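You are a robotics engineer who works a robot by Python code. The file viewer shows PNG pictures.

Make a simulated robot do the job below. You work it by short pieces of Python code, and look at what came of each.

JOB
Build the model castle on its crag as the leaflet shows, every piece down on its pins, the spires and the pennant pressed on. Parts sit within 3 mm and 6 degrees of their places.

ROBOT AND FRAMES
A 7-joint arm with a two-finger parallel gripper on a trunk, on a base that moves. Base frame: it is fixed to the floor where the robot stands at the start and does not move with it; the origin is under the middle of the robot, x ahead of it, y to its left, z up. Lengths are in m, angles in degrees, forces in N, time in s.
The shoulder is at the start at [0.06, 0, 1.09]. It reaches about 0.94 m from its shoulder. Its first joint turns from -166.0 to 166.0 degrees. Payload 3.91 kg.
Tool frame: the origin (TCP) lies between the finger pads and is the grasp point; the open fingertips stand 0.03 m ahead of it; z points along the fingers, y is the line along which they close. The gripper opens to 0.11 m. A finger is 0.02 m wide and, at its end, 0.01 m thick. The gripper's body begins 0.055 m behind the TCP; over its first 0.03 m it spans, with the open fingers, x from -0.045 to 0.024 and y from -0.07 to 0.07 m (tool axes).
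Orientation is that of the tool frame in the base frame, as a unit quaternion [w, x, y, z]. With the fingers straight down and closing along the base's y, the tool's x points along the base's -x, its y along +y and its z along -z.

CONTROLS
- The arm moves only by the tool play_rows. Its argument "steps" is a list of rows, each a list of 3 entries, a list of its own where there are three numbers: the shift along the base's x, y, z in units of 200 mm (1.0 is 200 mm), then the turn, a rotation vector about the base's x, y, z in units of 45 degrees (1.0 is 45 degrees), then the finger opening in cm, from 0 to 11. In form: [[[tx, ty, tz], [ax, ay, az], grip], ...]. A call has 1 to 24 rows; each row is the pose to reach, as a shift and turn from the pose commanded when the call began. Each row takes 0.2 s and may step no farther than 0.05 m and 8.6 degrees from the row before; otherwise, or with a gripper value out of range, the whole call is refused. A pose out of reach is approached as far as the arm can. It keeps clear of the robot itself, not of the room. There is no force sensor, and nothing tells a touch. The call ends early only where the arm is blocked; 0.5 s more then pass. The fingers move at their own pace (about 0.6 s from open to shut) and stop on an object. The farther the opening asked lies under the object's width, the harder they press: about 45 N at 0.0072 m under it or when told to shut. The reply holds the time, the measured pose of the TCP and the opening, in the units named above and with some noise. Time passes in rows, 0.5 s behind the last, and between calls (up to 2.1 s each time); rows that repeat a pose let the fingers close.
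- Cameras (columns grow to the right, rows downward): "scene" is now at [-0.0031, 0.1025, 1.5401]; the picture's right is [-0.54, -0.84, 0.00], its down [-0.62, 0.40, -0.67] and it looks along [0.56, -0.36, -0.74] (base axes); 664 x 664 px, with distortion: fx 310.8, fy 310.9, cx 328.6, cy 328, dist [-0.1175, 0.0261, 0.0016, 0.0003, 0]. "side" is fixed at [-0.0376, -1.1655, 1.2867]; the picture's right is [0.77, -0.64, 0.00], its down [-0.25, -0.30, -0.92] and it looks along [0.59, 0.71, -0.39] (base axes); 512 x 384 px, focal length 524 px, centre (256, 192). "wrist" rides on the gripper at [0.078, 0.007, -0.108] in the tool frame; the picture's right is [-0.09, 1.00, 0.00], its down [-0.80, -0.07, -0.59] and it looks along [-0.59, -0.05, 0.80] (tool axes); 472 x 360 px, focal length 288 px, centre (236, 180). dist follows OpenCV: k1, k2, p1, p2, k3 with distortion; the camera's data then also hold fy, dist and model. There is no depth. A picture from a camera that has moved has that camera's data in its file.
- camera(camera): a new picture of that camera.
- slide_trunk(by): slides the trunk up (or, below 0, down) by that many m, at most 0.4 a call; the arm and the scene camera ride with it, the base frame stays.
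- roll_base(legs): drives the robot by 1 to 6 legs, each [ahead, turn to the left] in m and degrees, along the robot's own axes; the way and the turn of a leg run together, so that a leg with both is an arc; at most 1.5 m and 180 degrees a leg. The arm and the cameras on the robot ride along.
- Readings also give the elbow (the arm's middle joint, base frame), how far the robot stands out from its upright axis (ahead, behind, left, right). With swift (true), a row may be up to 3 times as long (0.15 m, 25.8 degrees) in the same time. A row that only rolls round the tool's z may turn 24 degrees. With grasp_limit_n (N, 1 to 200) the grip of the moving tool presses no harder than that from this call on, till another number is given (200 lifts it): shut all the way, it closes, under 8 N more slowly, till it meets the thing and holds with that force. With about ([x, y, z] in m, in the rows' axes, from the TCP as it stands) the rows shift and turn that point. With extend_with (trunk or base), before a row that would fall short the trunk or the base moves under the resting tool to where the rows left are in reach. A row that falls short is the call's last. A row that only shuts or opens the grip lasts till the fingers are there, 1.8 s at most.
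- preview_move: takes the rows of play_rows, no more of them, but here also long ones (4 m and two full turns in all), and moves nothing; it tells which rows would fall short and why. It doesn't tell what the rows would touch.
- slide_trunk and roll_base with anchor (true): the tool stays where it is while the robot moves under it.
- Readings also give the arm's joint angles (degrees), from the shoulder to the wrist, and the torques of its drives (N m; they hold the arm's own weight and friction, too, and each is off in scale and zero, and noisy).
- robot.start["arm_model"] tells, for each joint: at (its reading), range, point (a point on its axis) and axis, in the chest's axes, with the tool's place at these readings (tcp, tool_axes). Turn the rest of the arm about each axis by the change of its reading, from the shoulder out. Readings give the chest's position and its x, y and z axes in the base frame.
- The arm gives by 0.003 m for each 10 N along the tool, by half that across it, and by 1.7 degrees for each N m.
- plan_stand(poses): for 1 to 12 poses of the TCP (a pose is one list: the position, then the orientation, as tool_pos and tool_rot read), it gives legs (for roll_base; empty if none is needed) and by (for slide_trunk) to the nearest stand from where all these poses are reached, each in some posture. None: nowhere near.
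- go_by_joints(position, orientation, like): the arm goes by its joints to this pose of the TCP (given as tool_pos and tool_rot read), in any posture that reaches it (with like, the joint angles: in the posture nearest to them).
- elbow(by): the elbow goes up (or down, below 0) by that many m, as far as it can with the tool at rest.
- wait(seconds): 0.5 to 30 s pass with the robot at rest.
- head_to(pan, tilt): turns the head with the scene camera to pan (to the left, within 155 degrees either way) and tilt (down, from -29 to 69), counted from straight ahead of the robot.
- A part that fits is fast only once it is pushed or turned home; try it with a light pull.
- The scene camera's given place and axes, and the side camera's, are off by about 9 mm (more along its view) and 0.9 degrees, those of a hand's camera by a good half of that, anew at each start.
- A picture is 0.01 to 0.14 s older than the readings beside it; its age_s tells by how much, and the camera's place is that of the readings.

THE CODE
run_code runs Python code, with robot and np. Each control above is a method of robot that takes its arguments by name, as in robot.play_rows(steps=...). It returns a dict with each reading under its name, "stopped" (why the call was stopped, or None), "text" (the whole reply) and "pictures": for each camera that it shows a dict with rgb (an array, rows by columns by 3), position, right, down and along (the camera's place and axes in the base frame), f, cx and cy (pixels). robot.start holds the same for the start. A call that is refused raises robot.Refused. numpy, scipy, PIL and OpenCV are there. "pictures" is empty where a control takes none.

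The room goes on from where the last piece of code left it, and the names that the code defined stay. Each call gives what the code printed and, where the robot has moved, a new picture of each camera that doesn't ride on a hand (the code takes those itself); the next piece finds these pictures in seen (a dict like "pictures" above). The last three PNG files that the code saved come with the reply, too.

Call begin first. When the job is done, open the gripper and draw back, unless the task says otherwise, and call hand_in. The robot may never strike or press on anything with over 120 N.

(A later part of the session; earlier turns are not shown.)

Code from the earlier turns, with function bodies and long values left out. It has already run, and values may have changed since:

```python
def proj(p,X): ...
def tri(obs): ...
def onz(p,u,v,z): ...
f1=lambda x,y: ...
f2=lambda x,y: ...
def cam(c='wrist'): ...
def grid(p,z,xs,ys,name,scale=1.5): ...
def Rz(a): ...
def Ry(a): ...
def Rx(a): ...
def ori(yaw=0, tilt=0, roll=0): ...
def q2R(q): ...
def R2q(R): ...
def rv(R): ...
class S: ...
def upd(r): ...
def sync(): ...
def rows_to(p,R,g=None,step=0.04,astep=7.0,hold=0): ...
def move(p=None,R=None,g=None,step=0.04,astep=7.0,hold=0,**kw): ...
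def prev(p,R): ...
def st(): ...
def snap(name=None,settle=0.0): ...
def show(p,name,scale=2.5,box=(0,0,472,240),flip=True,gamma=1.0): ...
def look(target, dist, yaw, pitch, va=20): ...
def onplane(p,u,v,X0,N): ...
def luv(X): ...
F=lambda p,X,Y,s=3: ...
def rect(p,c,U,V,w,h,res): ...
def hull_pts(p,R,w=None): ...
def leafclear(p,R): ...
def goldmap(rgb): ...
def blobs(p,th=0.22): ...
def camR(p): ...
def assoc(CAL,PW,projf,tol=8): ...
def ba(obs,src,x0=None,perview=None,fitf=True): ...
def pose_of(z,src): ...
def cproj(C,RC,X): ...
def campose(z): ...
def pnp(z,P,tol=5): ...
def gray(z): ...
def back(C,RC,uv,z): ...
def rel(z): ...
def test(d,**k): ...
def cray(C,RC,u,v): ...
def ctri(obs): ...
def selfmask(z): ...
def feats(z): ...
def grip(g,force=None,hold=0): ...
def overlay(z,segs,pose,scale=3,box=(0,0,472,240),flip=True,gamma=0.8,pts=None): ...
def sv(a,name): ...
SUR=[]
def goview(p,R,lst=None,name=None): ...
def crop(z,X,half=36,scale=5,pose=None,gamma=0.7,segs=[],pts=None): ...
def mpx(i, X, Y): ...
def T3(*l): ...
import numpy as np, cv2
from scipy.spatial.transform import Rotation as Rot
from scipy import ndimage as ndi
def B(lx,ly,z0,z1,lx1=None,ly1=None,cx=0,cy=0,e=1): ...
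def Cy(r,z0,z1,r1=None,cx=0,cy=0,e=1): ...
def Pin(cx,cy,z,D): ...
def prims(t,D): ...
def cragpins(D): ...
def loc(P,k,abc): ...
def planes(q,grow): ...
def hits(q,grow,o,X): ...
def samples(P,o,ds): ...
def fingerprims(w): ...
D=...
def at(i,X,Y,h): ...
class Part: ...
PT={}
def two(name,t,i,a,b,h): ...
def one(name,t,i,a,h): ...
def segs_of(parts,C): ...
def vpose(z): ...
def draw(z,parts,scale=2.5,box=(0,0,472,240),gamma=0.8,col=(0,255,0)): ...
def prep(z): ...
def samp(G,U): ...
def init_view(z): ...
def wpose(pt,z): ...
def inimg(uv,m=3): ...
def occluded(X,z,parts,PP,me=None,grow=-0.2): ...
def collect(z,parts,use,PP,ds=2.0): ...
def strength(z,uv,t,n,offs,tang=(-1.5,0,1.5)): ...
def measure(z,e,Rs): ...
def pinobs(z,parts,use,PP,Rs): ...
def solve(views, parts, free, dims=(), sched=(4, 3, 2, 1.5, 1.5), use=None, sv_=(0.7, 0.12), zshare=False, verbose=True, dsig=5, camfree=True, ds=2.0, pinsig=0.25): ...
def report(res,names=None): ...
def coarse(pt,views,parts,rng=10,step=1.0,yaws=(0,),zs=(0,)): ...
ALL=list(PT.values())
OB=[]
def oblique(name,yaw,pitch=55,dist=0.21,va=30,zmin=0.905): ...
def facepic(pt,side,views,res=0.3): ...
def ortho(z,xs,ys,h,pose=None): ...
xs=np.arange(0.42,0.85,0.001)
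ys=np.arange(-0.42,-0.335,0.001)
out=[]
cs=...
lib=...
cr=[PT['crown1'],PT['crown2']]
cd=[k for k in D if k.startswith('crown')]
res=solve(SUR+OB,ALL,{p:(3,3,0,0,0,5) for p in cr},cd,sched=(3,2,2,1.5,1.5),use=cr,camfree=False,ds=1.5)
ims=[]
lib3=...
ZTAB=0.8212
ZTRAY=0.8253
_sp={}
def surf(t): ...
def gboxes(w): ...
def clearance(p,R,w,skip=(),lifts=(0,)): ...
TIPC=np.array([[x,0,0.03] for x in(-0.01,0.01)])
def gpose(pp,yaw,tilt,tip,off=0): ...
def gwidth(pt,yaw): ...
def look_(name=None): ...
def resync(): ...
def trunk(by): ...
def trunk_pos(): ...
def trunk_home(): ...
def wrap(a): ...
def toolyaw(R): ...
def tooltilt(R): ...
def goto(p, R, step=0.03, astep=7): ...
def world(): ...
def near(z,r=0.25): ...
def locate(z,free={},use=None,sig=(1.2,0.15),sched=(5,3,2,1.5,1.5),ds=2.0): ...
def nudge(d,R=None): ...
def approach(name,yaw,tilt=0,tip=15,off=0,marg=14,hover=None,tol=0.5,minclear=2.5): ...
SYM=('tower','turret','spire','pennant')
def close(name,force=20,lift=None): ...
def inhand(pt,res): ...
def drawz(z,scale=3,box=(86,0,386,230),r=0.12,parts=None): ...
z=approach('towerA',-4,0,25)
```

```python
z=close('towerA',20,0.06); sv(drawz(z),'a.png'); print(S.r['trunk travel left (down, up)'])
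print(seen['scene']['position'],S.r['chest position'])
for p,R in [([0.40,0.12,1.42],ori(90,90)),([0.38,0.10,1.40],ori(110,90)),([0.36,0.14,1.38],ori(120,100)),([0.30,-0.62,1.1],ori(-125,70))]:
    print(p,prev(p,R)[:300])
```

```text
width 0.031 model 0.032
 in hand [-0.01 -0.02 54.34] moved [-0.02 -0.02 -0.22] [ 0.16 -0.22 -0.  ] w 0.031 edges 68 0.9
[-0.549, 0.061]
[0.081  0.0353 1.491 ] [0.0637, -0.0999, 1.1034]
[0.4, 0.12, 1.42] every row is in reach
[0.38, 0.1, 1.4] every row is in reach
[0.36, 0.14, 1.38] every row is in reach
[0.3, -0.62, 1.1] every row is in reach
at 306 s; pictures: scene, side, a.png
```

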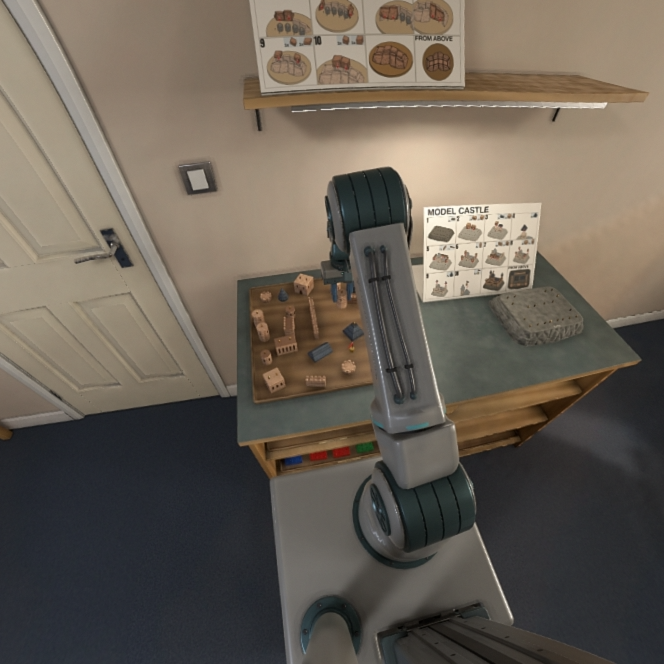

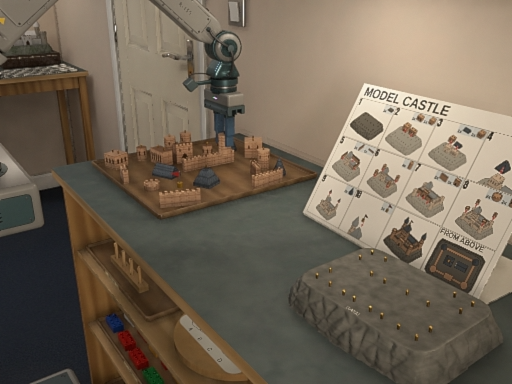

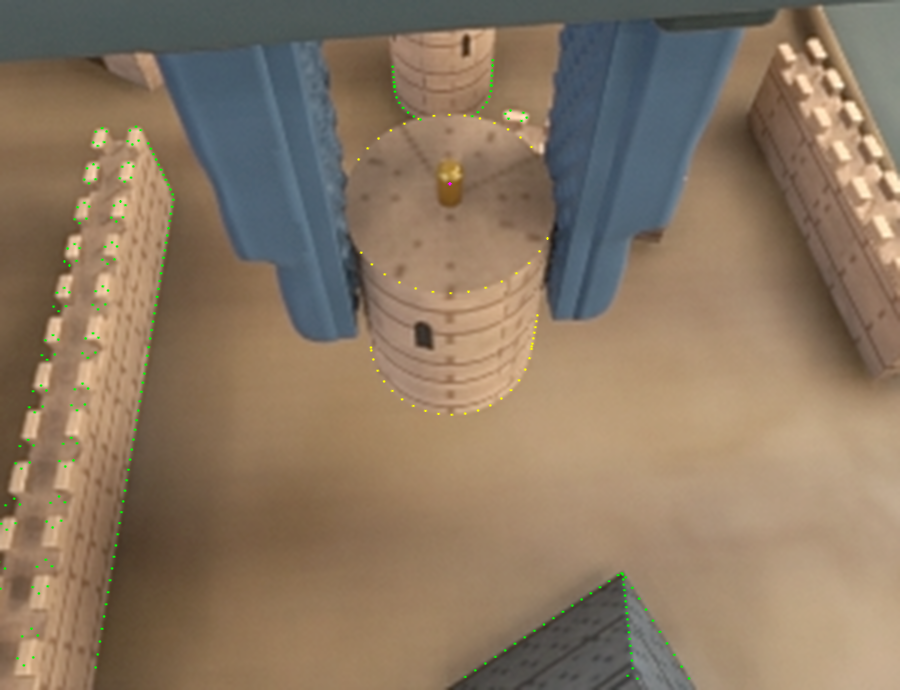

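```python
lib4=r'''
def tool_for(pt,P,Rp):
    R=Rp@pt.R.T; return np.array(P)-R@pt.p,R
def upright(pt,tyaw):
    # part orientation (upright) for which the tool has this yaw
    return Rz(tyaw-toolyaw(pt.R.T))
def carry(pt,P,Rp,hover,zsafe=0.90):
    z=look_(); pb=z['p']+z['R']@pt.p; zb=max(zsafe,P[2]+hover)
    if pb[2]<zb-0.002: goto(z['p0']+[0,0,zb-pb[2]],z['R0'])
    p,R=tool_for(pt,[P[0],P[1],zb],Rp); goto(p,R)
    if zb>P[2]+hover+0.001: move(p-[0,0,zb-P[2]-hover],R,hold=2)
def release(pt,marg=10,lift=0.06):
    z=look_(); locate(z,{pt:(0.5,0.3,1,0.3,0.5,0.5)},sched=(3,2,1.5)); w0=S.w
    pt.p,pt.R=wpose(pt,z); pt.held=False; pt.R=Rz(pt.yaw)
    grip(round(min(w0*100+marg/10,11),2),hold=2); trunk(0.004); trunk(lift-0.004)
def setdown(name,xy,pyaw=None,tyaw=None,zs=None,marg=12):
    pt=PT[name]; zs=ZTAB if zs is None else zs; Rp=Rz(pyaw) if tyaw is None else upright(pt,tyaw); P=np.array([xy[0],xy[1],zs])
    p,R=tool_for(pt,P,Rp); hover=0.05
    c=clearance(p,R,S.w+marg*1e-3,lifts=np.arange(0,0.06,0.01)); X=P+surf(pt.t)[::5]@Rp.T
    from scipy.spatial import cKDTree
    dmin=min([cKDTree(q.p+surf(q.t)[::5]@q.R.T).query(X)[0].min() for q in PT.values() if q is not pt and q.t!='crag']); print(' spot clear',c,round(dmin*1e3)); assert c[0]>4 and dmin>0.012
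    carry(pt,P,Rp,hover)
    z=look_(); locate(z,{pt:(0.5,0.3,0.5,0.3,0.5,0.5)},sched=(3,2,1.5)); er=rv(Rp@wpose(pt,z)[1].T)
    if np.abs(er[:2]).max()>0.5: nudge(np.zeros(3),Rot.from_rotvec([er[0],er[1],0],degrees=True).as_matrix()); z=look_(); locate(z)
    h1=wpose(pt,z)[0][2]-zs; trunk(-(h1-0.005)); z=look_(); locate(z); h2=wpose(pt,z)[0][2]-zs; h=float(np.clip((h2+0.005)/2,0.003,0.007)); t0=S.tq.copy()
    trunk(-h-0.0008); print(' set down: h',round(h2*1e3,1),'dtq',np.round(S.tq-t0,1)[[1,3]])
    release(pt,marg,surf(pt.t)[:,2].max()+0.012-max(0,(p[2]-0.031)-zs)+0.01); pt.p[2]=zs
    z=look_(); res=locate(z,{pt:(2,2,0,0,0,0 if pt.t in SYM else 2)}); report(res,[name]); return z
def stage(name,yaw,tilt,tip,xy,pyaw=None,tyaw=None,off=0,marg=14,zs=None,force=20):
    approach(name,yaw,tilt,tip,off,marg,tol=0.9); close(name,force); z=setdown(name,xy,pyaw,tyaw,zs)
    d=trunk_pos()
    if d>0.004: trunk(d)
    return z
'''
open('lib4.py','w').write(lib4); exec(lib4)
z=setdown('towerA',(0.60,-0.49),tyaw=-4); sv(drawz(z),'a.png'); print(trunk_pos())
```

```text
spot clear (152.8, 'wallS2', 'body') 199
 set down: h 6.5 dtq [ 0.2 -0.3]
towerA [ 601.1 -490.6  821.2] yaw 0.0 edges 124 in 0.94 pins 1 med 0.80 [1.05 1.04 0.   0.   0.   0.  ]
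0.016000000000000014
at 315 s; pictures: scene, side, a.png
```

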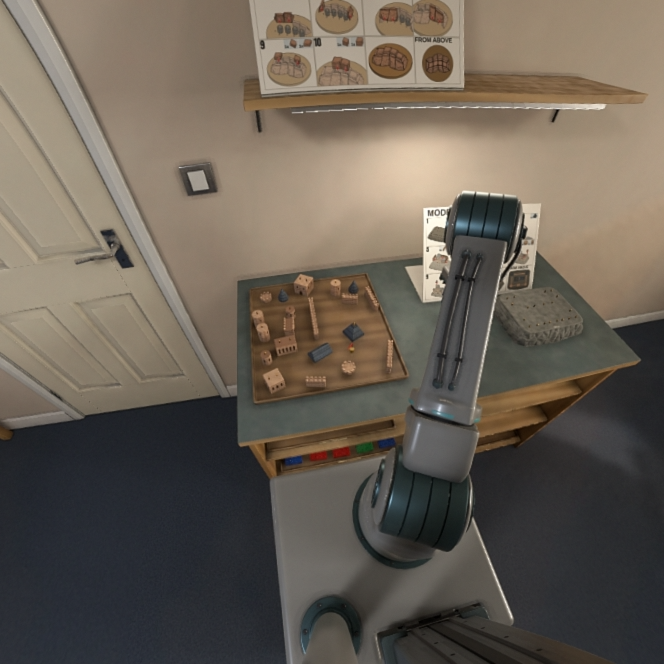

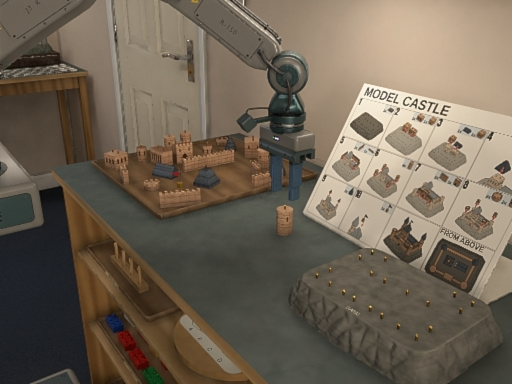

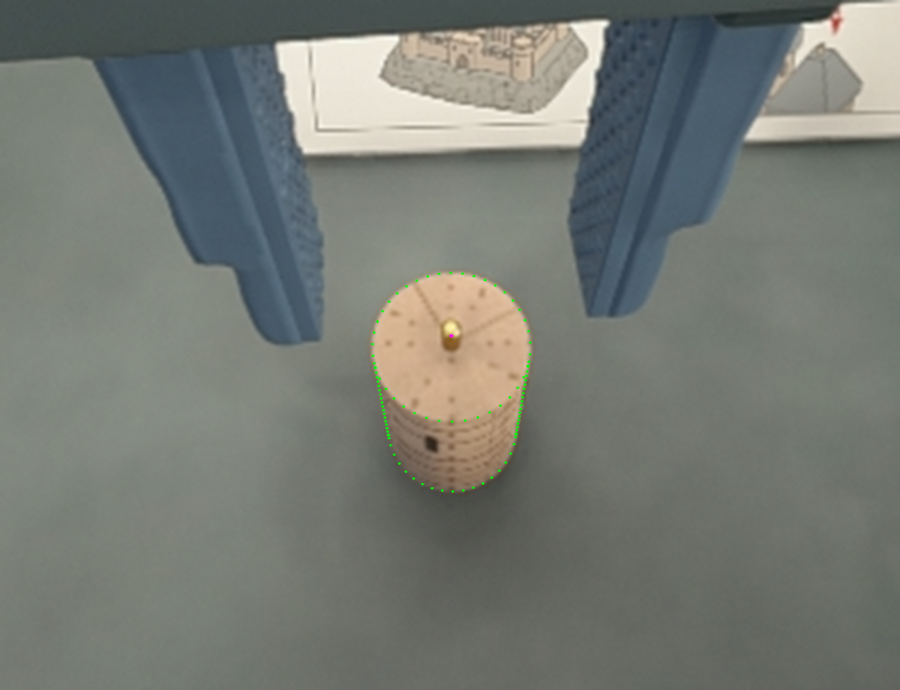

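```python
trunk_home(); U=-93.4
ims=[]
def small(z): return drawz(z,1.5,(116,0,356,225))
ims.append(small(stage('keepU',PT['keepU'].yaw+90,0,16,(0.385,-0.585),pyaw=U)))
ims.append(small(stage('turret2',-20,0,14,(0.60,-0.415),tyaw=-4)))
ims.append(small(stage('gate',PT['gate'].yaw,0,27,(0.545,-0.35),pyaw=-3.4)))
ims.append(small(stage('hall',PT['hall'].yaw+90,0,18,(0.465,-0.585),pyaw=U)))
sv(np.hstack(ims),'a.png')
```

```text
keepU clear (43.3, 'wallF1', 'finger') open 56.1 hover 41
 aligned 1 [-0.25  0.69 -1.63] [-0.    0.   -0.19]
keepU [514.6  68.2 825.3] yaw -75.2 edges 145 in 0.98 pins 2 med 0.39 [0.11 0.11 0.   0.   0.   0.18]
 down [-0.05  0.61  0.12] [-0.08  0.05 -0.23]
 width 0.0415 model 0.0421
 in hand [ 0.15 -0.21 45.4 ] moved [ 0.21 -0.21 -0.48] [ 0.12 -0.13 -0.06] w 0.0415 edges 114 0.93
 spot clear (161.3, 'towerA', 'body') 192
 set down: h 6.1 dtq [ 0.9 -0.2]
keepU [ 384.1 -586.   821.2] yaw -93.3 edges 145 in 1.00 pins 2 med 0.41 [1.04 1.04 0.   0.   0.   0.23]
turret2 clear (9.3, 'hall', 'finger') open 41.0 hover 56
 aligned 2 [-0.39  0.4   0.74] [-0.06 -0.2  -0.04]
turret2 [594.9  77.6 825.3] yaw 0.0 edges 99 in 0.81 pins 1 med 0.19 [0.14 0.11 0.   0.   0.   0.  ]
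 down [ 0.37 -0.31 -0.83] [ 0.01 -0.07  0.  ]
 width 0.0257 model 0.027
 in hand [-0.56  0.01 44.48] moved [-0.05  0.01 -0.35] [ 0.19  0.09 -0.  ] w 0.0257 edges 47 0.91
 spot clear (24.9, 'towerA', 'finger') 46
 set down: h 5.3 dtq [ 0.5 -0. ]
turret2 [ 598.3 -416.1  821.2] yaw 16.1 edges 99 in 0.97 pins 1 med 0.64 [0.13 0.15 0.   0.   0.   0.  ]
gate clear (25.3, 'towerC', 'finger') open 42.0 hover 43
 aligned 1 [ 0.54 -0.38  0.41] [-0.05 -0.    0.23]
gate [674.1  -5.2 825.3] yaw -11.1 edges 141 in 0.87  [0.09 0.06 0.   0.   0.   0.13]
 down [ 0.1  -0.86  0.08] [-0.08 -0.02  0.22]
 width 0.0277 model 0.0282
 in hand [-0.38 -0.41 57.29] moved [-0.08 -0.41  0.37] [ 0.2  -0.05  0.02] w 0.0277 edges 118 0.87
 spot clear (38.0, 'wallS1', 'finger') 46
 set down: h 4.7 dtq [1.1 0.5]
gate [ 542.9 -349.2  821.2] yaw -3.0 edges 141 in 0.94  [0.09 0.11 0.   0.   0.   0.13]
hall clear (28.8, 'hroof', 'tip') open 72.1 hover 52
 aligned 2 [ 0.    0.64 -0.73] [0.02 0.12 0.08]
hall [620.8  16.8 825.3] yaw -88.7 edges 160 in 0.89 pins 2 med 0.29 [0.11 0.11 0.   0.   0.   0.2 ]
 down [0.02 0.65 0.35] [0.05 0.03 0.1 ]
 width 0.0573 model 0.0581
 in hand [ 0.12 -0.16 47.46] moved [ 0.12 -0.16 -0.2 ] [ 0.22 -0.15  0.16] w 0.0573 edges 131 0.79
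 spot clear (50.2, 'keepU', 'finger') 44
 set down: h 4.4 dtq [2.1 2. ]
hall [ 463.5 -585.9  821.2] yaw -93.2 edges 160 in 0.94 pins 2 med 0.83 [0.13 0.23 0.   0.   0.   0.24]
at 405 s; pictures: scene, side, a.png
```

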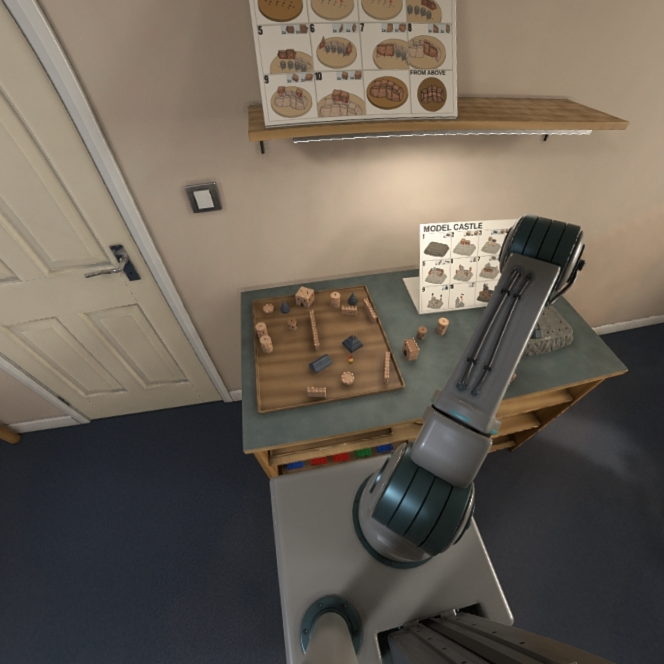

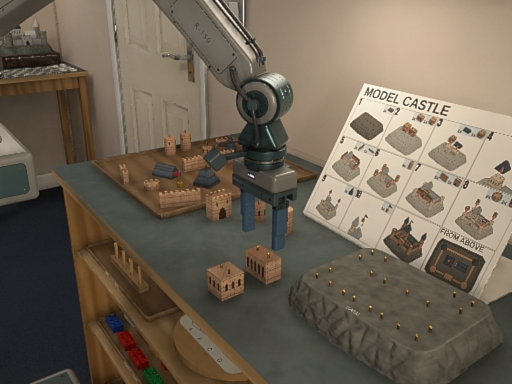

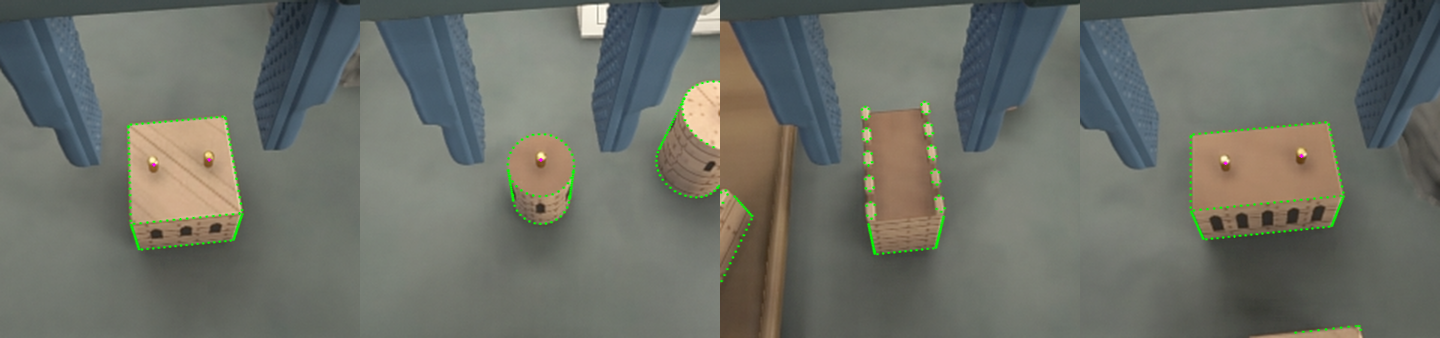

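```python
ims=[]
ims.append(small(stage('towerC',-4,0,25,(0.53,-0.50),tyaw=-4)))
ims.append(small(stage('towerD',-4,0,25,(0.46,-0.50),tyaw=-4)))
ims.append(small(stage('turret1',-4,0,14,(0.53,-0.425),tyaw=-4)))
ims.append(small(stage('wallB',PT['wallB'].yaw,0,12,(0.385,-0.44),pyaw=U)))
sv(np.hstack(ims),'a.png'); st()
```

```text
towerC clear (31.2, 'towerD', 'finger') open 46.0 hover 45
 aligned 2 [ 0.65 -0.19 -0.59] [0.04 0.16 0.15]
towerC [681.5  72.6 825.3] yaw 0.0 edges 124 in 0.87 pins 1 med 0.19 [0.15 0.1  0.   0.   0.   0.  ]
 down [ 0.05 -0.49 -0.26] [0.03 0.13 0.13]
 width 0.0305 model 0.032
 in hand [ 0.22  0.1  55.1 ] moved [ 0.17  0.1  -0.16] [ 0.01  0.11 -0.  ] w 0.0305 edges 67 0.88
 spot clear (43.2, 'hall', 'finger') 40
 set down: h 5.4 dtq [-0.3 -0.2]
towerC [ 531.2 -500.3  821.2] yaw 0.3 edges 124 in 0.92 pins 1 med 0.72 [0.08 0.09 0.   0.   0.   0.  ]
towerD clear (50.0, 'turret1', 'finger') open 46.0 hover 45
 aligned 1 [-0.06 -0.41  2.02] [ 0.09 -0.21  0.25]
towerD [738.2  79.2 825.3] yaw 0.0 edges 124 in 0.90 pins 1 med 0.04 [0.18 0.16 0.   0.   0.   0.  ]
 down [-0.15 -0.18  0.64] [ 0.07 -0.18  0.23]
 width 0.0312 model 0.032
 in hand [ 0.23 -0.   54.26] moved [ 0.26 -0.   -0.1 ] [0.17 0.09 0.  ] w 0.0312 edges 69 0.94
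 spot clear (21.3, 'hall', 'finger') 39
 set down: h 6.5 dtq [-0.5  0.6]
towerD [ 459.  -499.2  821.2] yaw 0.3 edges 124 in 0.94 pins 1 med 1.12 [0.09 0.09 0.   0.   0.   0.  ]
turret1 clear (26.1, 'wallB', 'finger') open 41.0 hover 43
 aligned 2 [0.51 0.04 0.92] [-0.1   0.01  0.21]
turret1 [744.1 -21.6 825.3] yaw 0.0 edges 99 in 0.86 pins 1 med 0.04 [0.16 0.11 0.   0.   0.   0.  ]
 down [ 0.   -0.3   0.41] [-0.06 -0.07  0.24]
 width 0.0257 model 0.027
 in hand [-0.12  0.1  43.74] moved [-0.04  0.1   0.15] [0.01 0.03 0.  ] w 0.0257 edges 48 0.94
 spot clear (24.5, 'towerC', 'finger') 42
 set down: h 6.0 dtq [0.6 0.7]
turret1 [ 532.2 -428.6  821.2] yaw 0.8 edges 99 in 0.87 pins 1 med 1.04 [0.09 0.07 0.   0.   0.   0.  ]
wallB clear (72.8, 'towerB', 'body') open 26.0 hover 34
 aligned 2 [ 0.21  0.75 -1.53] [ 0.1   0.11 -0.05]
wallB [702.2 -85.1 825.3] yaw -6.6 edges 241 in 0.76  [0.22 0.14 0.   0.   0.   0.08]
 down [ 0.96  0.54 -0.25] [ 0.03 -0.01  0.02]
 width 0.0118 model 0.0121
 in hand [-1.25 -0.37 42.9 ] moved [-0.35 -0.37  0.65] [ 0.41 -0.23  0.25] w 0.0118 edges 129 0.64
 spot clear (42.2, 'towerD', 'body') 50
 set down: h 4.8 dtq [0.1 0.4]
wallB [ 384.4 -440.4  821.2] yaw -93.2 edges 249 in 0.81  [0.12 0.21 0.   0.   0.   0.08]
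p [ 0.3863 -0.4396  0.9182] err mm [  1.2  -0.7 -48.7] rot err [-0.13  0.13 -0.05] w 0.0236 j [ 27.2  41.5 -24.4 121.   40.1  25.    5.6] elbow [0.3528, -0.2603, 1.4275] base [0.0645, -0.1004, -4.6] chest z 1.1657
at 497 s; pictures: scene, side, a.png
```

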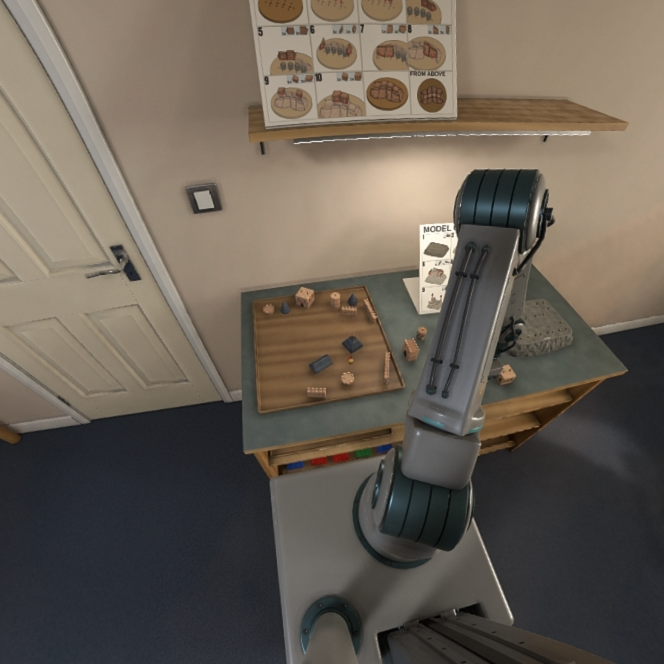

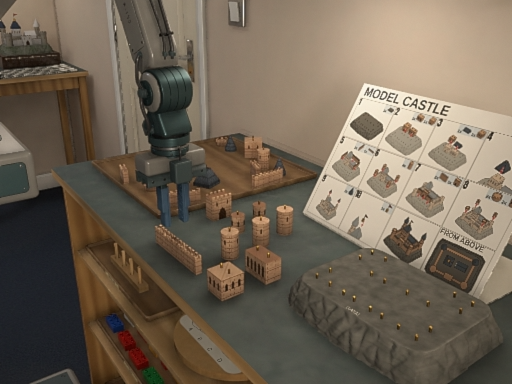

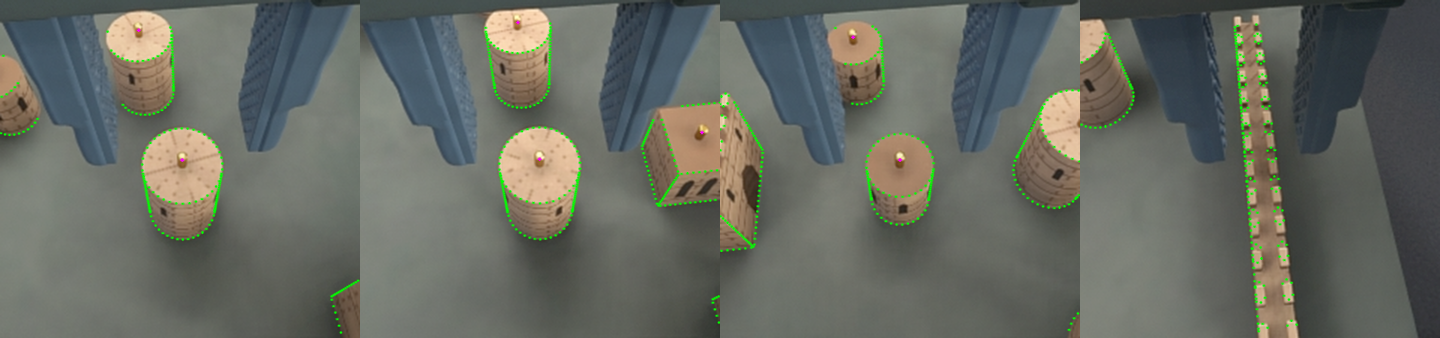

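```python
lib5=r'''
def trunk(by):
    if abs(by)<2e-4: return
    lo,hi=S.r['trunk travel left (down, up)']; assert lo<=by<=hi+0.001,('trunk travel',by,lo,hi)
    r=upd(robot.slide_trunk(by=float(by))); S.cp=S.cp+[0,0,by]; return r
def trunk_home(level=0.0):
    d=level-trunk_pos()
    if abs(d)<0.012: return
    if d>0: trunk(d)
    else: upd(robot.slide_trunk(by=float(d),anchor=True)); sync()
def stage(name,yaw,tilt,tip,xy,pyaw=None,tyaw=None,off=0,marg=14,zs=None,force=20):
    approach(name,yaw,tilt,tip,off,marg,tol=0.9); close(name,force); z=setdown(name,xy,pyaw,tyaw,zs)
    goto(z['p0']+[0,0,0.03],z['R0']); trunk_home()
    return z
'''
open('lib5.py','w').write(lib5); exec(lib5)
goto(S.p+[0,0,0.06],S.R); trunk_home(); st()
ims=[]
ims.append(small(stage('wallF2',PT['wallF2'].yaw+90,0,10,(0.46,-0.35),pyaw=U)))
ims.append(small(stage('towerB',-4,5,25,(0.46,-0.425),tyaw=-4)))
z=approach('spire1',-30,10,1.5,marg=12); ims.append(small(z))
sv(np.hstack(ims),'a.png'); st()
```

```text
p [ 0.3872 -0.4403  0.9752] err mm [0. 0. 0.] rot err [0. 0. 0.] w 0.0236 j [ 14.9  27.  -39.2 119.3  25.6  41.6  18.2] elbow [0.3025, -0.1908, 1.4198] base [0.0645, -0.1004, -4.6] chest z 1.0919
wallF2 clear (12.2, 'towerB', 'finger') open 64.1 hover 60
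 aligned 2 [ 0.38 -0.44 -0.75] [-0.03 -0.26 -0.25]
wallF2 [ 752.1 -219.2  825.3] yaw -112.2 edges 133 in 0.99  [0.08 0.09 0.   0.   0.   0.16]
 down [ 1.   -0.52  0.22] [-0.06 -0.32 -0.2 ]
 width 0.0495 model 0.0501
 in hand [-1.58  0.06 40.05] moved [-0.24  0.06  0.28] [-0.12  0.02 -0.01] w 0.0495 edges 94 0.78
 spot clear (44.8, 'gate', 'body') 54
 set down: h 6.0 dtq [ 0.7 -0.1]
wallF2 [ 463.1 -349.5  821.2] yaw -93.3 edges 133 in 0.99  [0.06 0.1  0.   0.   0.   0.15]
towerB clear (20.1, 'spire1', 'tip') open 46.0 hover 45
 aligned 2 [ 0.39 -0.55  1.7 ] [-0.05 -0.06 -0.08]
towerB [ 807.  -186.8  825.3] yaw 0.0 edges 125 in 0.88 pins 1 med 0.11 [0.11 0.09 0.   0.   0.   0.  ]
 down [ 0.11 -0.09  0.41] [-0.07  0.04 -0.07]
 width 0.0309 model 0.032
 in hand [ 2.66  0.34 54.99] moved [-0.17  0.34 -0.33] [-0.33  0.09  0.08] w 0.0309 edges 73 0.92
 spot clear (19.1, 'wallF2', 'tip') 35
 set down: h 5.2 dtq [0.5 0.4]
towerB [ 457.9 -425.3  821.2] yaw 0.4 edges 125 in 0.94 pins 1 med 1.18 [0.08 0.07 0.   0.   0.   0.  ]
spire1 clear (1.8, 'wallS2', 'finger') open 45.7 hover 56
Traceback (most recent call last):
  File "code42", line 22, in <module>
    z=approach('spire1',-30,10,1.5,marg=12); ims.append(small(z))
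AssertionError: (1.8, 'wallS2', 'finger')
at 544 s; pictures: scene, side
```

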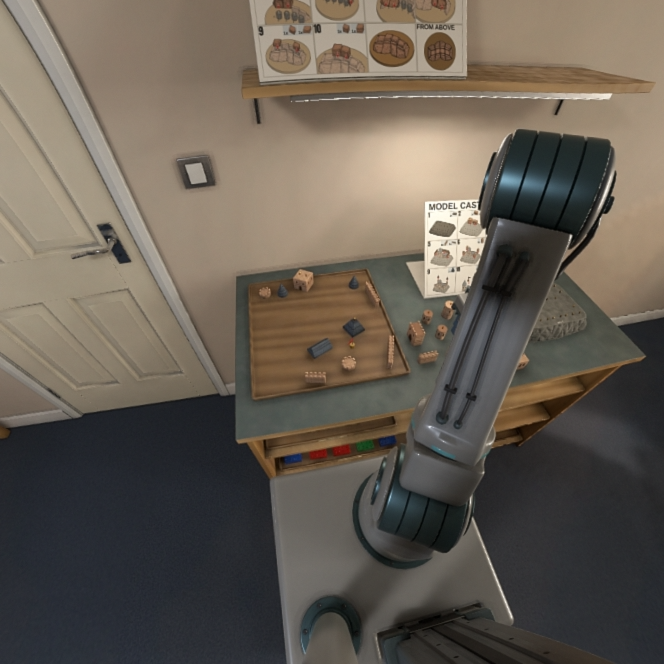

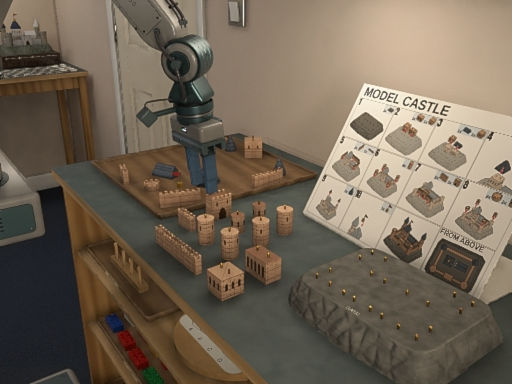

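```python
xs=np.arange(0.92,0.42,-0.0006); ys=np.arange(0.16,-0.36,-0.0006); L=[]
for z in SUR:
    g,ok=ortho(z,xs,ys,0.829); g=g/np.median(g[ok])*120; g[~ok]=np.nan; L.append(g)
import warnings; warnings.simplefilter('ignore')
m=np.nan_to_num(np.nanmedian(L,0)); a=cv2.cvtColor(np.clip(m,0,255).astype(np.uint8),cv2.COLOR_GRAY2RGB)
for x in np.arange(0.45,0.92,0.05):
    for y in np.arange(-0.35,0.16,0.05):
        cv2.circle(a,(int((0.16-y)/0.0006),int((0.92-x)/0.0006)),2,(255,255,0),-1)
    cv2.putText(a,f'{x:.2f}',(2,int((0.92-x)/0.0006)),0,0.4,(0,255,255),1)
for y in np.arange(-0.35,0.16,0.05): cv2.putText(a,f'{y:.2f}',(int((0.16-y)/0.0006)-15,12),0,0.4,(0,255,255),1)
sv(a,'a.png')
for n,yaw,tilt,tip in [('spire1',10,0,1.5),('spire1',10,4,1.5),('spire2',20,0,1.5),('spire2',20,5,1.5),('spire2',20,8,1.5),('crown2',15,10,3),('crown2',15,14,3),('keepL',-39,15,20),('keepL',-39,20,20)]:
    p,R=gpose(PT[n].p,yaw,tilt,tip); print(n,yaw,tilt,clearance(p,R,gwidth(PT[n],yaw)+0.012,[PT[n]]),prev(p+[0,0,0.05],R)[:40],prev(p+[0,0,0.08],R)[:40], np.linalg.norm((p-0.205*R[:,2]+[0,0,0.06])-[0.124,-0.105,1.09]).round(3))
```

```text
spire1 10 0 (22.1, 'wallS2', 'finger') every row is in reach every row is in reach 0.698
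spire1 10 4 (20.7, 'wallS2', 'finger') every row is in reach every row is in reach 0.683
spire2 20 0 (7.0, 'crown2', 'tip') every row is in reach every row is in reach 0.715
spire2 20 5 (6.6, 'crown2', 'tip') every row is in reach every row is in reach 0.696
spire2 20 8 (6.3, 'crown2', 'tip') every row is in reach every row is in reach 0.685
crown2 15 10 (6.4, 'spire2', 'tip') every row is in reach every row is in reach 0.696
crown2 15 14 (6.6, 'spire2', 'tip') every row is in reach every row is in reach 0.68
keepL -39 15 (42.4, 'spire2', 'tip') every row is in reach every row is in reach 0.687
keepL -39 20 (43.3, 'spire2', 'tip') every row is in reach every row is in reach 0.674
at 544 s; pictures: scene, side, a.png
```

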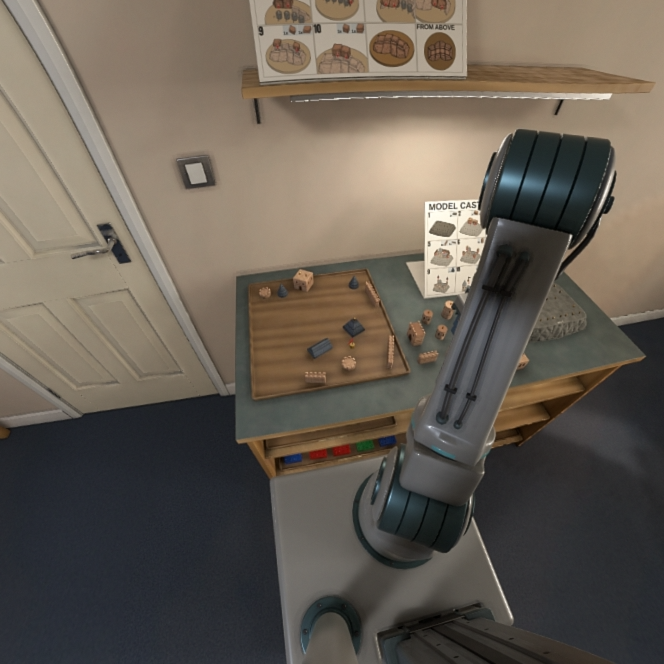

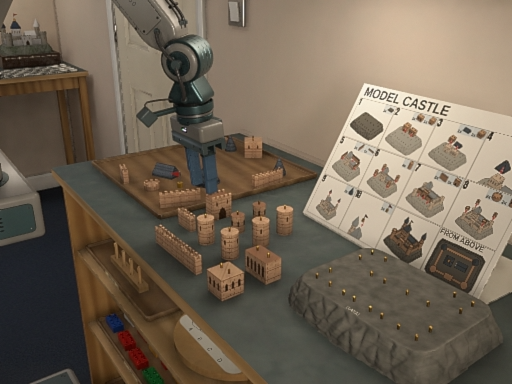

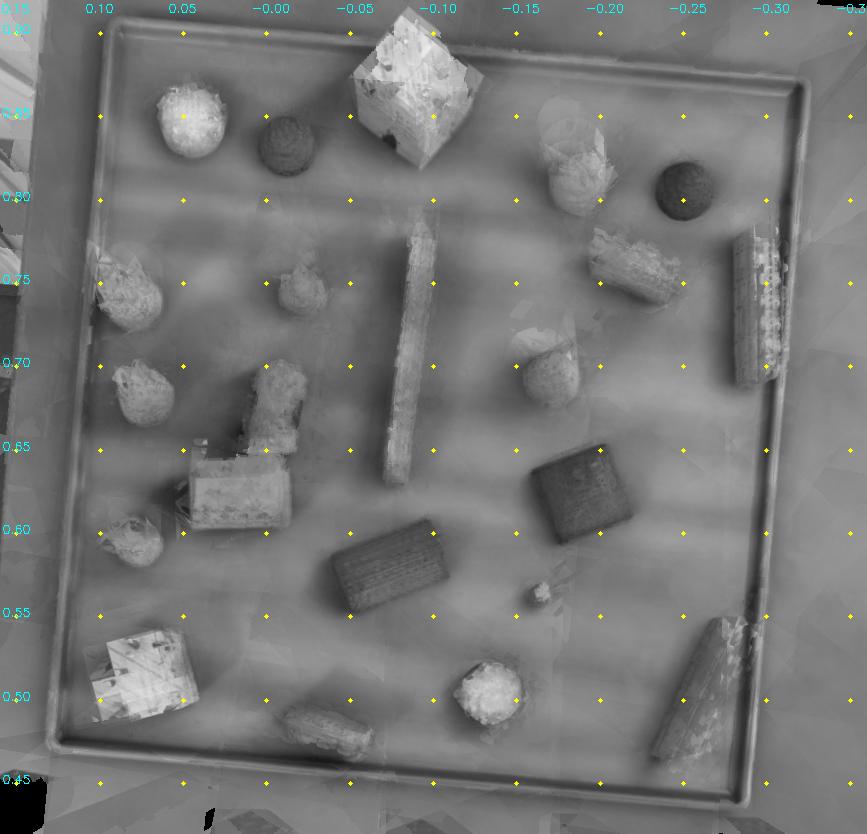

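```python
ims=[]
ims.append(small(stage('keepL',PT['keepL'].yaw+90,15,20,(0.555,-0.585),pyaw=U)))
ims.append(small(stage('crown2',28,14,2.5,(0.625,-0.345),tyaw=-4,marg=12)))
z=approach('spire2',10,3,1.5,marg=12); ims.append(small(z))
sv(np.hstack(ims),'a.png'); st()
```

```text
keepL clear (42.4, 'spire2', 'tip') open 62.2 hover 45
 aligned 5 [ 0.69 -2.38  0.38] [ 0.22  0.48 -0.21]
keepL [853.6 -88.4 825.3] yaw -129.1 edges 167 in 0.90 pins 2 med 0.61 [0.39 0.43 0.   0.   0.   0.2 ]
 down [ 0.63 -0.81  0.66] [ 0.1   0.42 -0.22]
 width 0.0479 model 0.0482
 in hand [ 6.56 -0.19 50.18] moved [-0.49 -0.19 -0.68] [ 0.18 -0.65 -0.29] w 0.0479 edges 138 0.91
 spot clear (23.6, 'towerC', 'finger') 43
 set down: h 4.9 dtq [1.5 1.4]
keepL [ 553.3 -589.   821.2] yaw -92.8 edges 167 in 0.98 pins 2 med 0.87 [0.12 0.11 0.   0.   0.   0.16]
crown2 clear (11.7, 'spire2', 'tip') open 48.5 hover 55
 aligned 2 [ 0.74 -0.6   0.89] [-0.05 -0.02  0.02]
crown2 [843.3  44.1 825.3] yaw 9.6 edges 102 in 0.86  [0.19 0.13 0.   0.   0.   0.34]
 down [ 1.32 -0.52  0.77] [-0.08 -0.03 -0.05]
 width 0.0358 model 0.0364
 in hand [ 1.9   0.02 34.54] moved [-0.09  0.02  0.76] [ 0.04 -0.02 -0.24] w 0.0358 edges 94 0.81
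 spot clear (20.0, 'turret2', 'finger') 40
 set down: h 7.6 dtq [2.8 1. ]
crown2 [ 626.  -346.2  821.2] yaw -22.2 edges 108 in 0.92  [0.13 0.07 0.   0.   0.   0.31]
spire2 clear (159.0, 'hroof', 'cam') open 45.7 hover 56
 aligned 5 [-0.52  0.39 -0.36] [-0.36  0.3  -0.3 ]
spire2 [831.5 -10.7 825.3] yaw 0.0 edges 115 in 0.82  [0.96 0.94 0.   0.   0.   0.  ]
 down [-0.71 -0.    0.64] [-0.3   0.36 -0.29]
p [ 0.8312 -0.0116  0.8583] err mm [ 0.2 -0.3  2.2] rot err [ 0.16 -0.05  0.04] w 0.0453 j [-14.6  65.9  -8.   45.7   8.5  65.3  -6.4] elbow [0.4793, -0.0448, 1.1525] base [0.0645, -0.1004, -4.6] chest z 1.0333
at 602 s; pictures: scene, side, a.png
```

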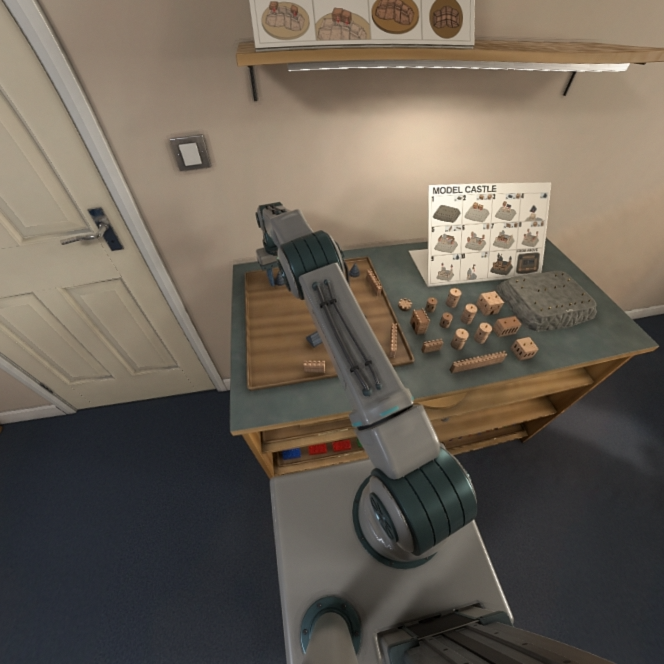

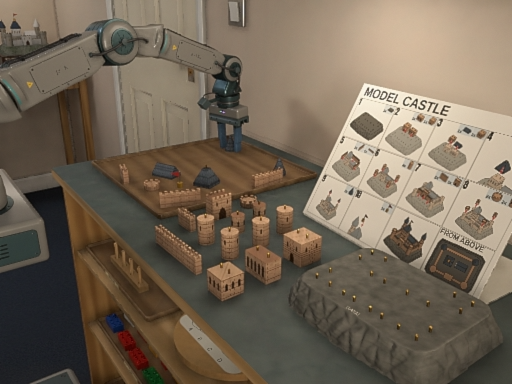

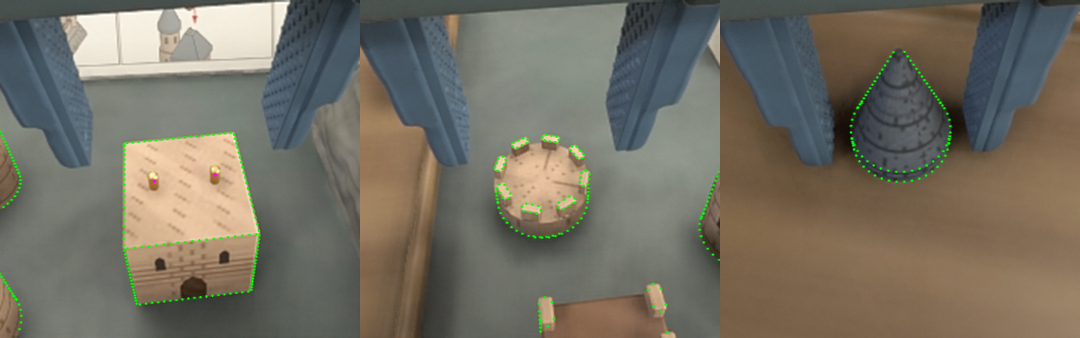

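```python
ims=[]
z=close('spire2',20); ims.append(small(z))
z=setdown('spire2',(0.40,-0.23),tyaw=-4); ims.append(small(z)); goto(z['p0']+[0,0,0.03],z['R0']); trunk_home()
ims.append(small(stage('spire1',5,0,1.5,(0.69,-0.37),tyaw=-4,marg=12)))
sv(np.hstack(ims),'a.png'); st()
```

```text
width 0.0326 model 0.0337
 in hand [ 1.48 -0.03 31.61] moved [ 0.07 -0.03  0.3 ] [ 0.06  0.   -0.01] w 0.0326 edges 78 0.87
 spot clear (54.7, 'wallS1', 'tip') 48
 set down: h 4.6 dtq [-0.8  0.3]
spire2 [ 399.1 -232.   821.2] yaw -14.4 edges 116 in 0.74  [0.13 0.15 0.   0.   0.   0.  ]
spire1 clear (19.7, 'wallS2', 'finger') open 45.7 hover 56
 aligned 1 [0.36 0.7  1.27] [-0.04 -0.24  0.06]
spire1 [ 805.5 -250.7  825.3] yaw -0.0 edges 116 in 0.84  [0.18 0.15 0.   0.   0.   0.  ]
 down [0.13 1.04 0.6 ] [-0.04 -0.11 -0.07]
 width 0.0327 model 0.0337
 in hand [ 0.16  0.08 30.76] moved [ 0.44  0.08 -0.14] [ 0.08 -0.21  0.  ] w 0.0327 edges 81 0.88
 spot clear (37.5, 'crown2', 'tip') 33
 set down: h 5.2 dtq [-0.7 -0. ]
spire1 [ 688.9 -370.3  821.2] yaw -8.9 edges 118 in 0.85  [0.11 0.12 0.   0.   0.   0.  ]
p [ 0.6899 -0.3701  0.9473] err mm [0. 0. 0.] rot err [0. 0. 0.] w 0.0444 j [ 14.1  49.8 -11.5  73.6  10.2  57.9 -27.5] elbow [0.4175, -0.211, 1.3074] base [0.0645, -0.1004, -4.6] chest z 1.0917
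at 639 s; pictures: scene, side, a.png
```

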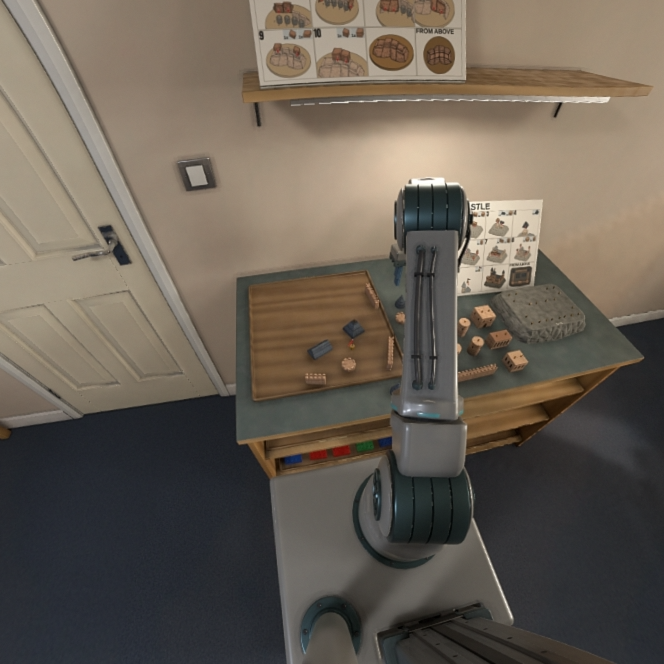

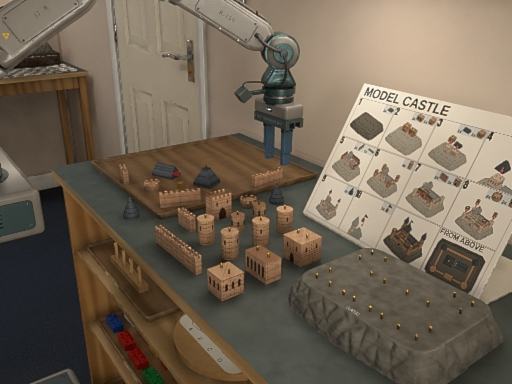

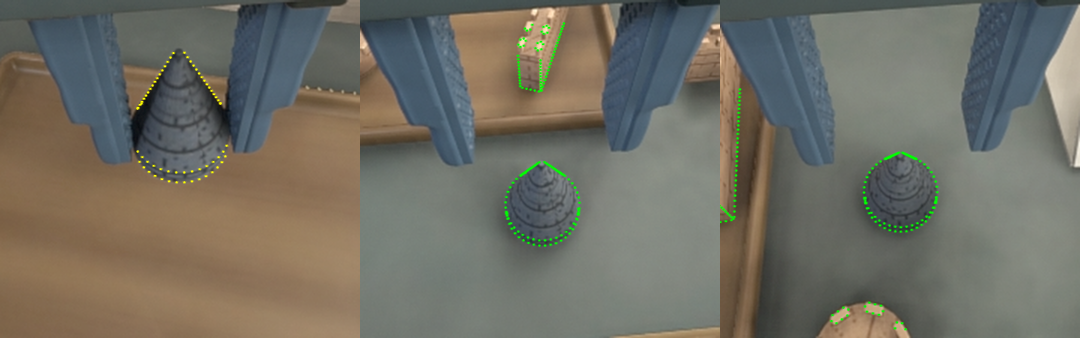

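```python
goto([0.62,-0.30,1.08],ori(-4)); goto([0.43,-0.13,1.12],ori(-4)); grip(11,200)
r=robot.roll_base(legs=[[-0.125,0],[0,-89.7],[0.385,0],[0,90]]); print(r['robot x, y, heading'],r['stopped']); sync()
bx,by,bh=r['robot x, y, heading']
dist=((0.3625+0.075*by)-bx)*np.cos(np.radians(4.3)); print(dist)
r=robot.roll_base(legs=[[0,float(-4.3-bh)],[float(dist-0.288),0]]); print(r['robot x, y, heading'],r['stopped']); sync(); st()
robot.head_to(pan=-15,tilt=48)
```

```text
[-0.09, -0.4662, -2.5] None
0.4163596947264092
[0.0416, -0.4756, -4.4] None
p [ 0.4114 -0.5052  1.1203] err mm [0. 0. 0.] rot err [0. 0. 0.] w 0.1101 j [ -6.2  -7.2  -6.2 128.4  -1.   58.6   0.1] elbow [0.0959, -0.4818, 1.4754] base [0.0416, -0.4756, -4.4] chest z 1.0922
at 658 s; pictures: scene, side
```

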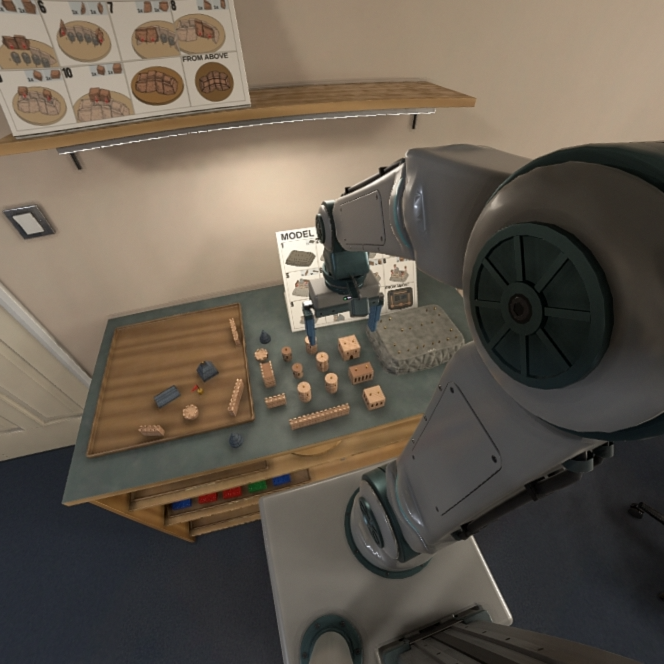

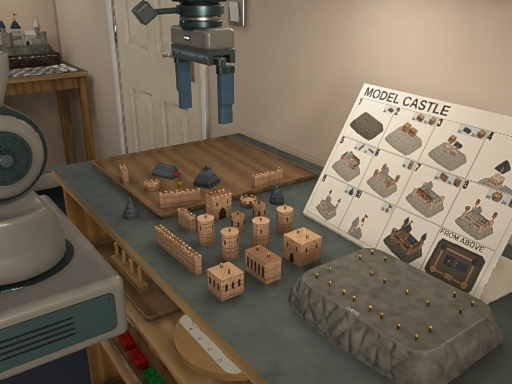

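```python
PT['crag']=Part('crag',[0.5289,-0.7979,0.8657],-93.36); CR=PT['crag']
D.update({'c.ku':-33.9,'c.kv':10.2,'c.kp':13,'c.hu':37.4,'c.hv':12.2,'c.hp':18})
SB=[]
def gv(x,y,yaw,z=0.965,tilt=0,lst=SB):
    p=np.array([x,y,z]); R=ori(yaw,tilt); assert leafclear(p,R)[0]>0.03
    goto(p,R); v=look_(); lst.append(v); return v
for x,y in [(0.43,-0.30),(0.42,-0.44),(0.43,-0.56),(0.52,-0.52),(0.54,-0.38),(0.62,-0.36),(0.56,-0.60),(0.50,-0.76),(0.50,-0.84),(0.58,-0.83),(0.58,-0.76)]: gv(x,y,-4)
for x,y in [(0.53,-0.85),(0.53,-0.76),(0.52,-0.62),(0.43,-0.52),(0.43,-0.42),(0.56,-0.42),(0.62,-0.28),(0.48,-0.24)]: gv(x,y,86)
for x,y in [(0.50,-0.14),(0.50,-0.30),(0.44,-0.42),(0.56,-0.46),(0.48,-0.58),(0.53,-0.73),(0.53,-0.84)]: gv(x,y,-94)
for x,y in [(0.55,-0.82),(0.50,-0.77),(0.48,-0.57),(0.42,-0.46)]: gv(x,y,-165)
gv(0.45,-0.45,-90); gv(0.47,-0.50,-4,1.0)
ALL=[q for q in PT.values()]; old={q:q.p.copy() for q in ALL}
free={q:(3,3,0,0,0,0 if q.t in SYM else 2) for q in ALL}; free[CR]=(3,3,2,0,0,1)
dims=[k for k in D if k.startswith('c.')]+['ph','m.l','m.w','m.h','wall.w','wall.h','wallB.l','wallB.pit','wallS.l','wallS.pit','wallF.l','wallF.pit','gate.pit','keepL.p','keepU.p','hall.p','keepL.h','keepU.h','hall.h','tower.h','turret.h','gate.h']
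res=solve(SB,ALL,free,dims,sched=(6,4,3,2,1.5,1.5),zshare=True,ds=2.0); report(res)
print({k:round(float(D[k]),2) for k in dims}); print('mean shift',np.round(np.mean([q.p-old[q] for q in ALL],0)*1e3,1))
print('cam corr',np.round(np.mean([np.r_[(z['p']-z['p0'])@z['R']*1e3,rv(z['R0'].T@z['R'])] for z in SB],0),2),np.round(np.std([np.r_[(z['p']-z['p0'])*1e3,rv(z['R0'].T@z['R'])] for z in SB],0),2))
sv(np.vstack([drawz(SB[i],2.5,(0,0,472,230),0.3) for i in (1,8)]),'a.png')
```

```text
keepU [ 384.1 -585.8  821.1] yaw -93.2 edges 1137 in 0.92 pins 10 med 0.31 [0.14 0.14 0.   0.   0.   0.08]
hall [ 463.6 -585.5  821.1] yaw -93.1 edges 1853 in 0.86 pins 15 med 0.18 [0.13 0.13 0.   0.   0.   0.06]
keepL [ 553.8 -588.4  821.1] yaw -93.1 edges 1785 in 0.88 pins 11 med 0.19 [0.13 0.13 0.   0.   0.   0.07]
hroof [581.7 -73.5 825.2] yaw -69.1 edges 78 in 0.76  [0.34 0.23 0.   0.   0.   0.58]
wallB [ 384.8 -440.4  821.1] yaw -93.3 edges 2532 in 0.79  [0.14 0.14 0.   0.   0.   0.03]
wallS1 [ 508.2 -255.2  825.2] yaw -24.6 edges 1150 in 0.85  [0.16 0.15 0.   0.   0.   0.05]
wallS2 [ 735.1 -287.4  825.2] yaw 0.8 edges 418 in 0.83  [0.23 0.19 0.   0.   0.   0.08]
wallF2 [ 464.5 -349.   821.1] yaw -93.6 edges 817 in 0.91  [0.14 0.14 0.   0.   0.   0.08]
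gate [ 544.2 -349.   821.1] yaw -3.2 edges 1069 in 0.85  [0.15 0.14 0.   0.   0.   0.09]
towerA [ 601.8 -490.3  821.1] yaw 0.0 edges 1043 in 0.95 pins 7 med 0.20 [0.14 0.14 0.   0.   0.   0.  ]
towerB [ 458.8 -424.8  821.1] yaw 0.4 edges 1426 in 0.93 pins 11 med 0.33 [0.13 0.13 0.   0.   0.   0.  ]
towerC [ 531.9 -499.8  821.1] yaw 0.3 edges 1196 in 0.96 pins 6 med 0.18 [0.13 0.13 0.   0.   0.   0.  ]
towerD [ 459.5 -498.7  821.1] yaw 0.3 edges 1293 in 0.94 pins 8 med 0.22 [0.13 0.13 0.   0.   0.   0.  ]
turret1 [ 533.2 -428.2  821.1] yaw 0.8 edges 1126 in 0.94 pins 10 med 0.42 [0.13 0.13 0.   0.   0.   0.  ]
turret2 [ 599.1 -415.9  821.1] yaw 16.1 edges 774 in 0.91 pins 7 med 0.26 [0.14 0.14 0.   0.   0.   0.  ]
crown1 [ 506.7 -134.4  825.2] yaw 19.0 edges 336 in 0.80  [0.2  0.2  0.   0.   0.   0.26]
crown2 [ 627.1 -346.2  821.1] yaw -22.3 edges 529 in 0.91  [0.16 0.15 0.   0.   0.   0.22]
spire1 [ 690.  -370.2  821.1] yaw -8.9 edges 316 in 0.87  [0.18 0.16 0.   0.   0.   0.  ]
spire2 [ 401.2 -231.5  821.1] yaw -14.4 edges 350 in 0.73  [0.2  0.19 0.   0.   0.   0.  ]
pennant [ 565.1 -163.9  825.2] yaw 0.0 edges 124 in 0.95  [0.2  0.21 0.   0.   0.   0.  ]
kroof [ 625.4 -189.   825.2] yaw 20.5 edges 680 in 0.58  [0.2  0.19 0.   0.   0.   0.14]
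crag [ 528.1 -797.7  867.3] yaw -93.3  pins 140 med 0.09 [0.15 0.16 0.14 0.   0.   0.03]
{'c.a': 91.92, 'c.b': 63.46, 'c.c': 35.52, 'c.d': 14.98, 'c.V': 61.99, 'c.s': 33.5, 'c.ku': -34.04, 'c.kv': 10.08, 'c.kp': 12.99, 'c.hu': 36.97, 'c.hv': 12.04, 'c.hp': 18.0, 'ph': 5.06, 'm.l': 6.12, 'm.w': 2.89, 'm.h': 5.44, 'wall.w': 12.07, 'wall.h': 28.32, 'wallB.l': 149.01, 'wallB.pit': 11.96, 'wallS.l': 88.62, 'wallS.pit': 11.81, 'wallF.l': 49.84, 'wallF.pit': 10.99, 'gate.pit': 10.11, 'keepL.p': 12.07, 'keepU.p': 10.99, 'hall.p': 15.0, 'keepL.h': 45.54, 'keepU.h': 38.11, 'hall.h': 40.22, 'tower.h': 49.79, 'turret.h': 35.76, 'gate.h': 47.0}
mean shift [1.  0.3 0. ]
cam corr [-0.34 -0.    0.   -0.03  0.08 -0.07] [0.81 0.56 0.44 0.09 0.08 0.08]
at 717 s; pictures: scene, side, a.png
```

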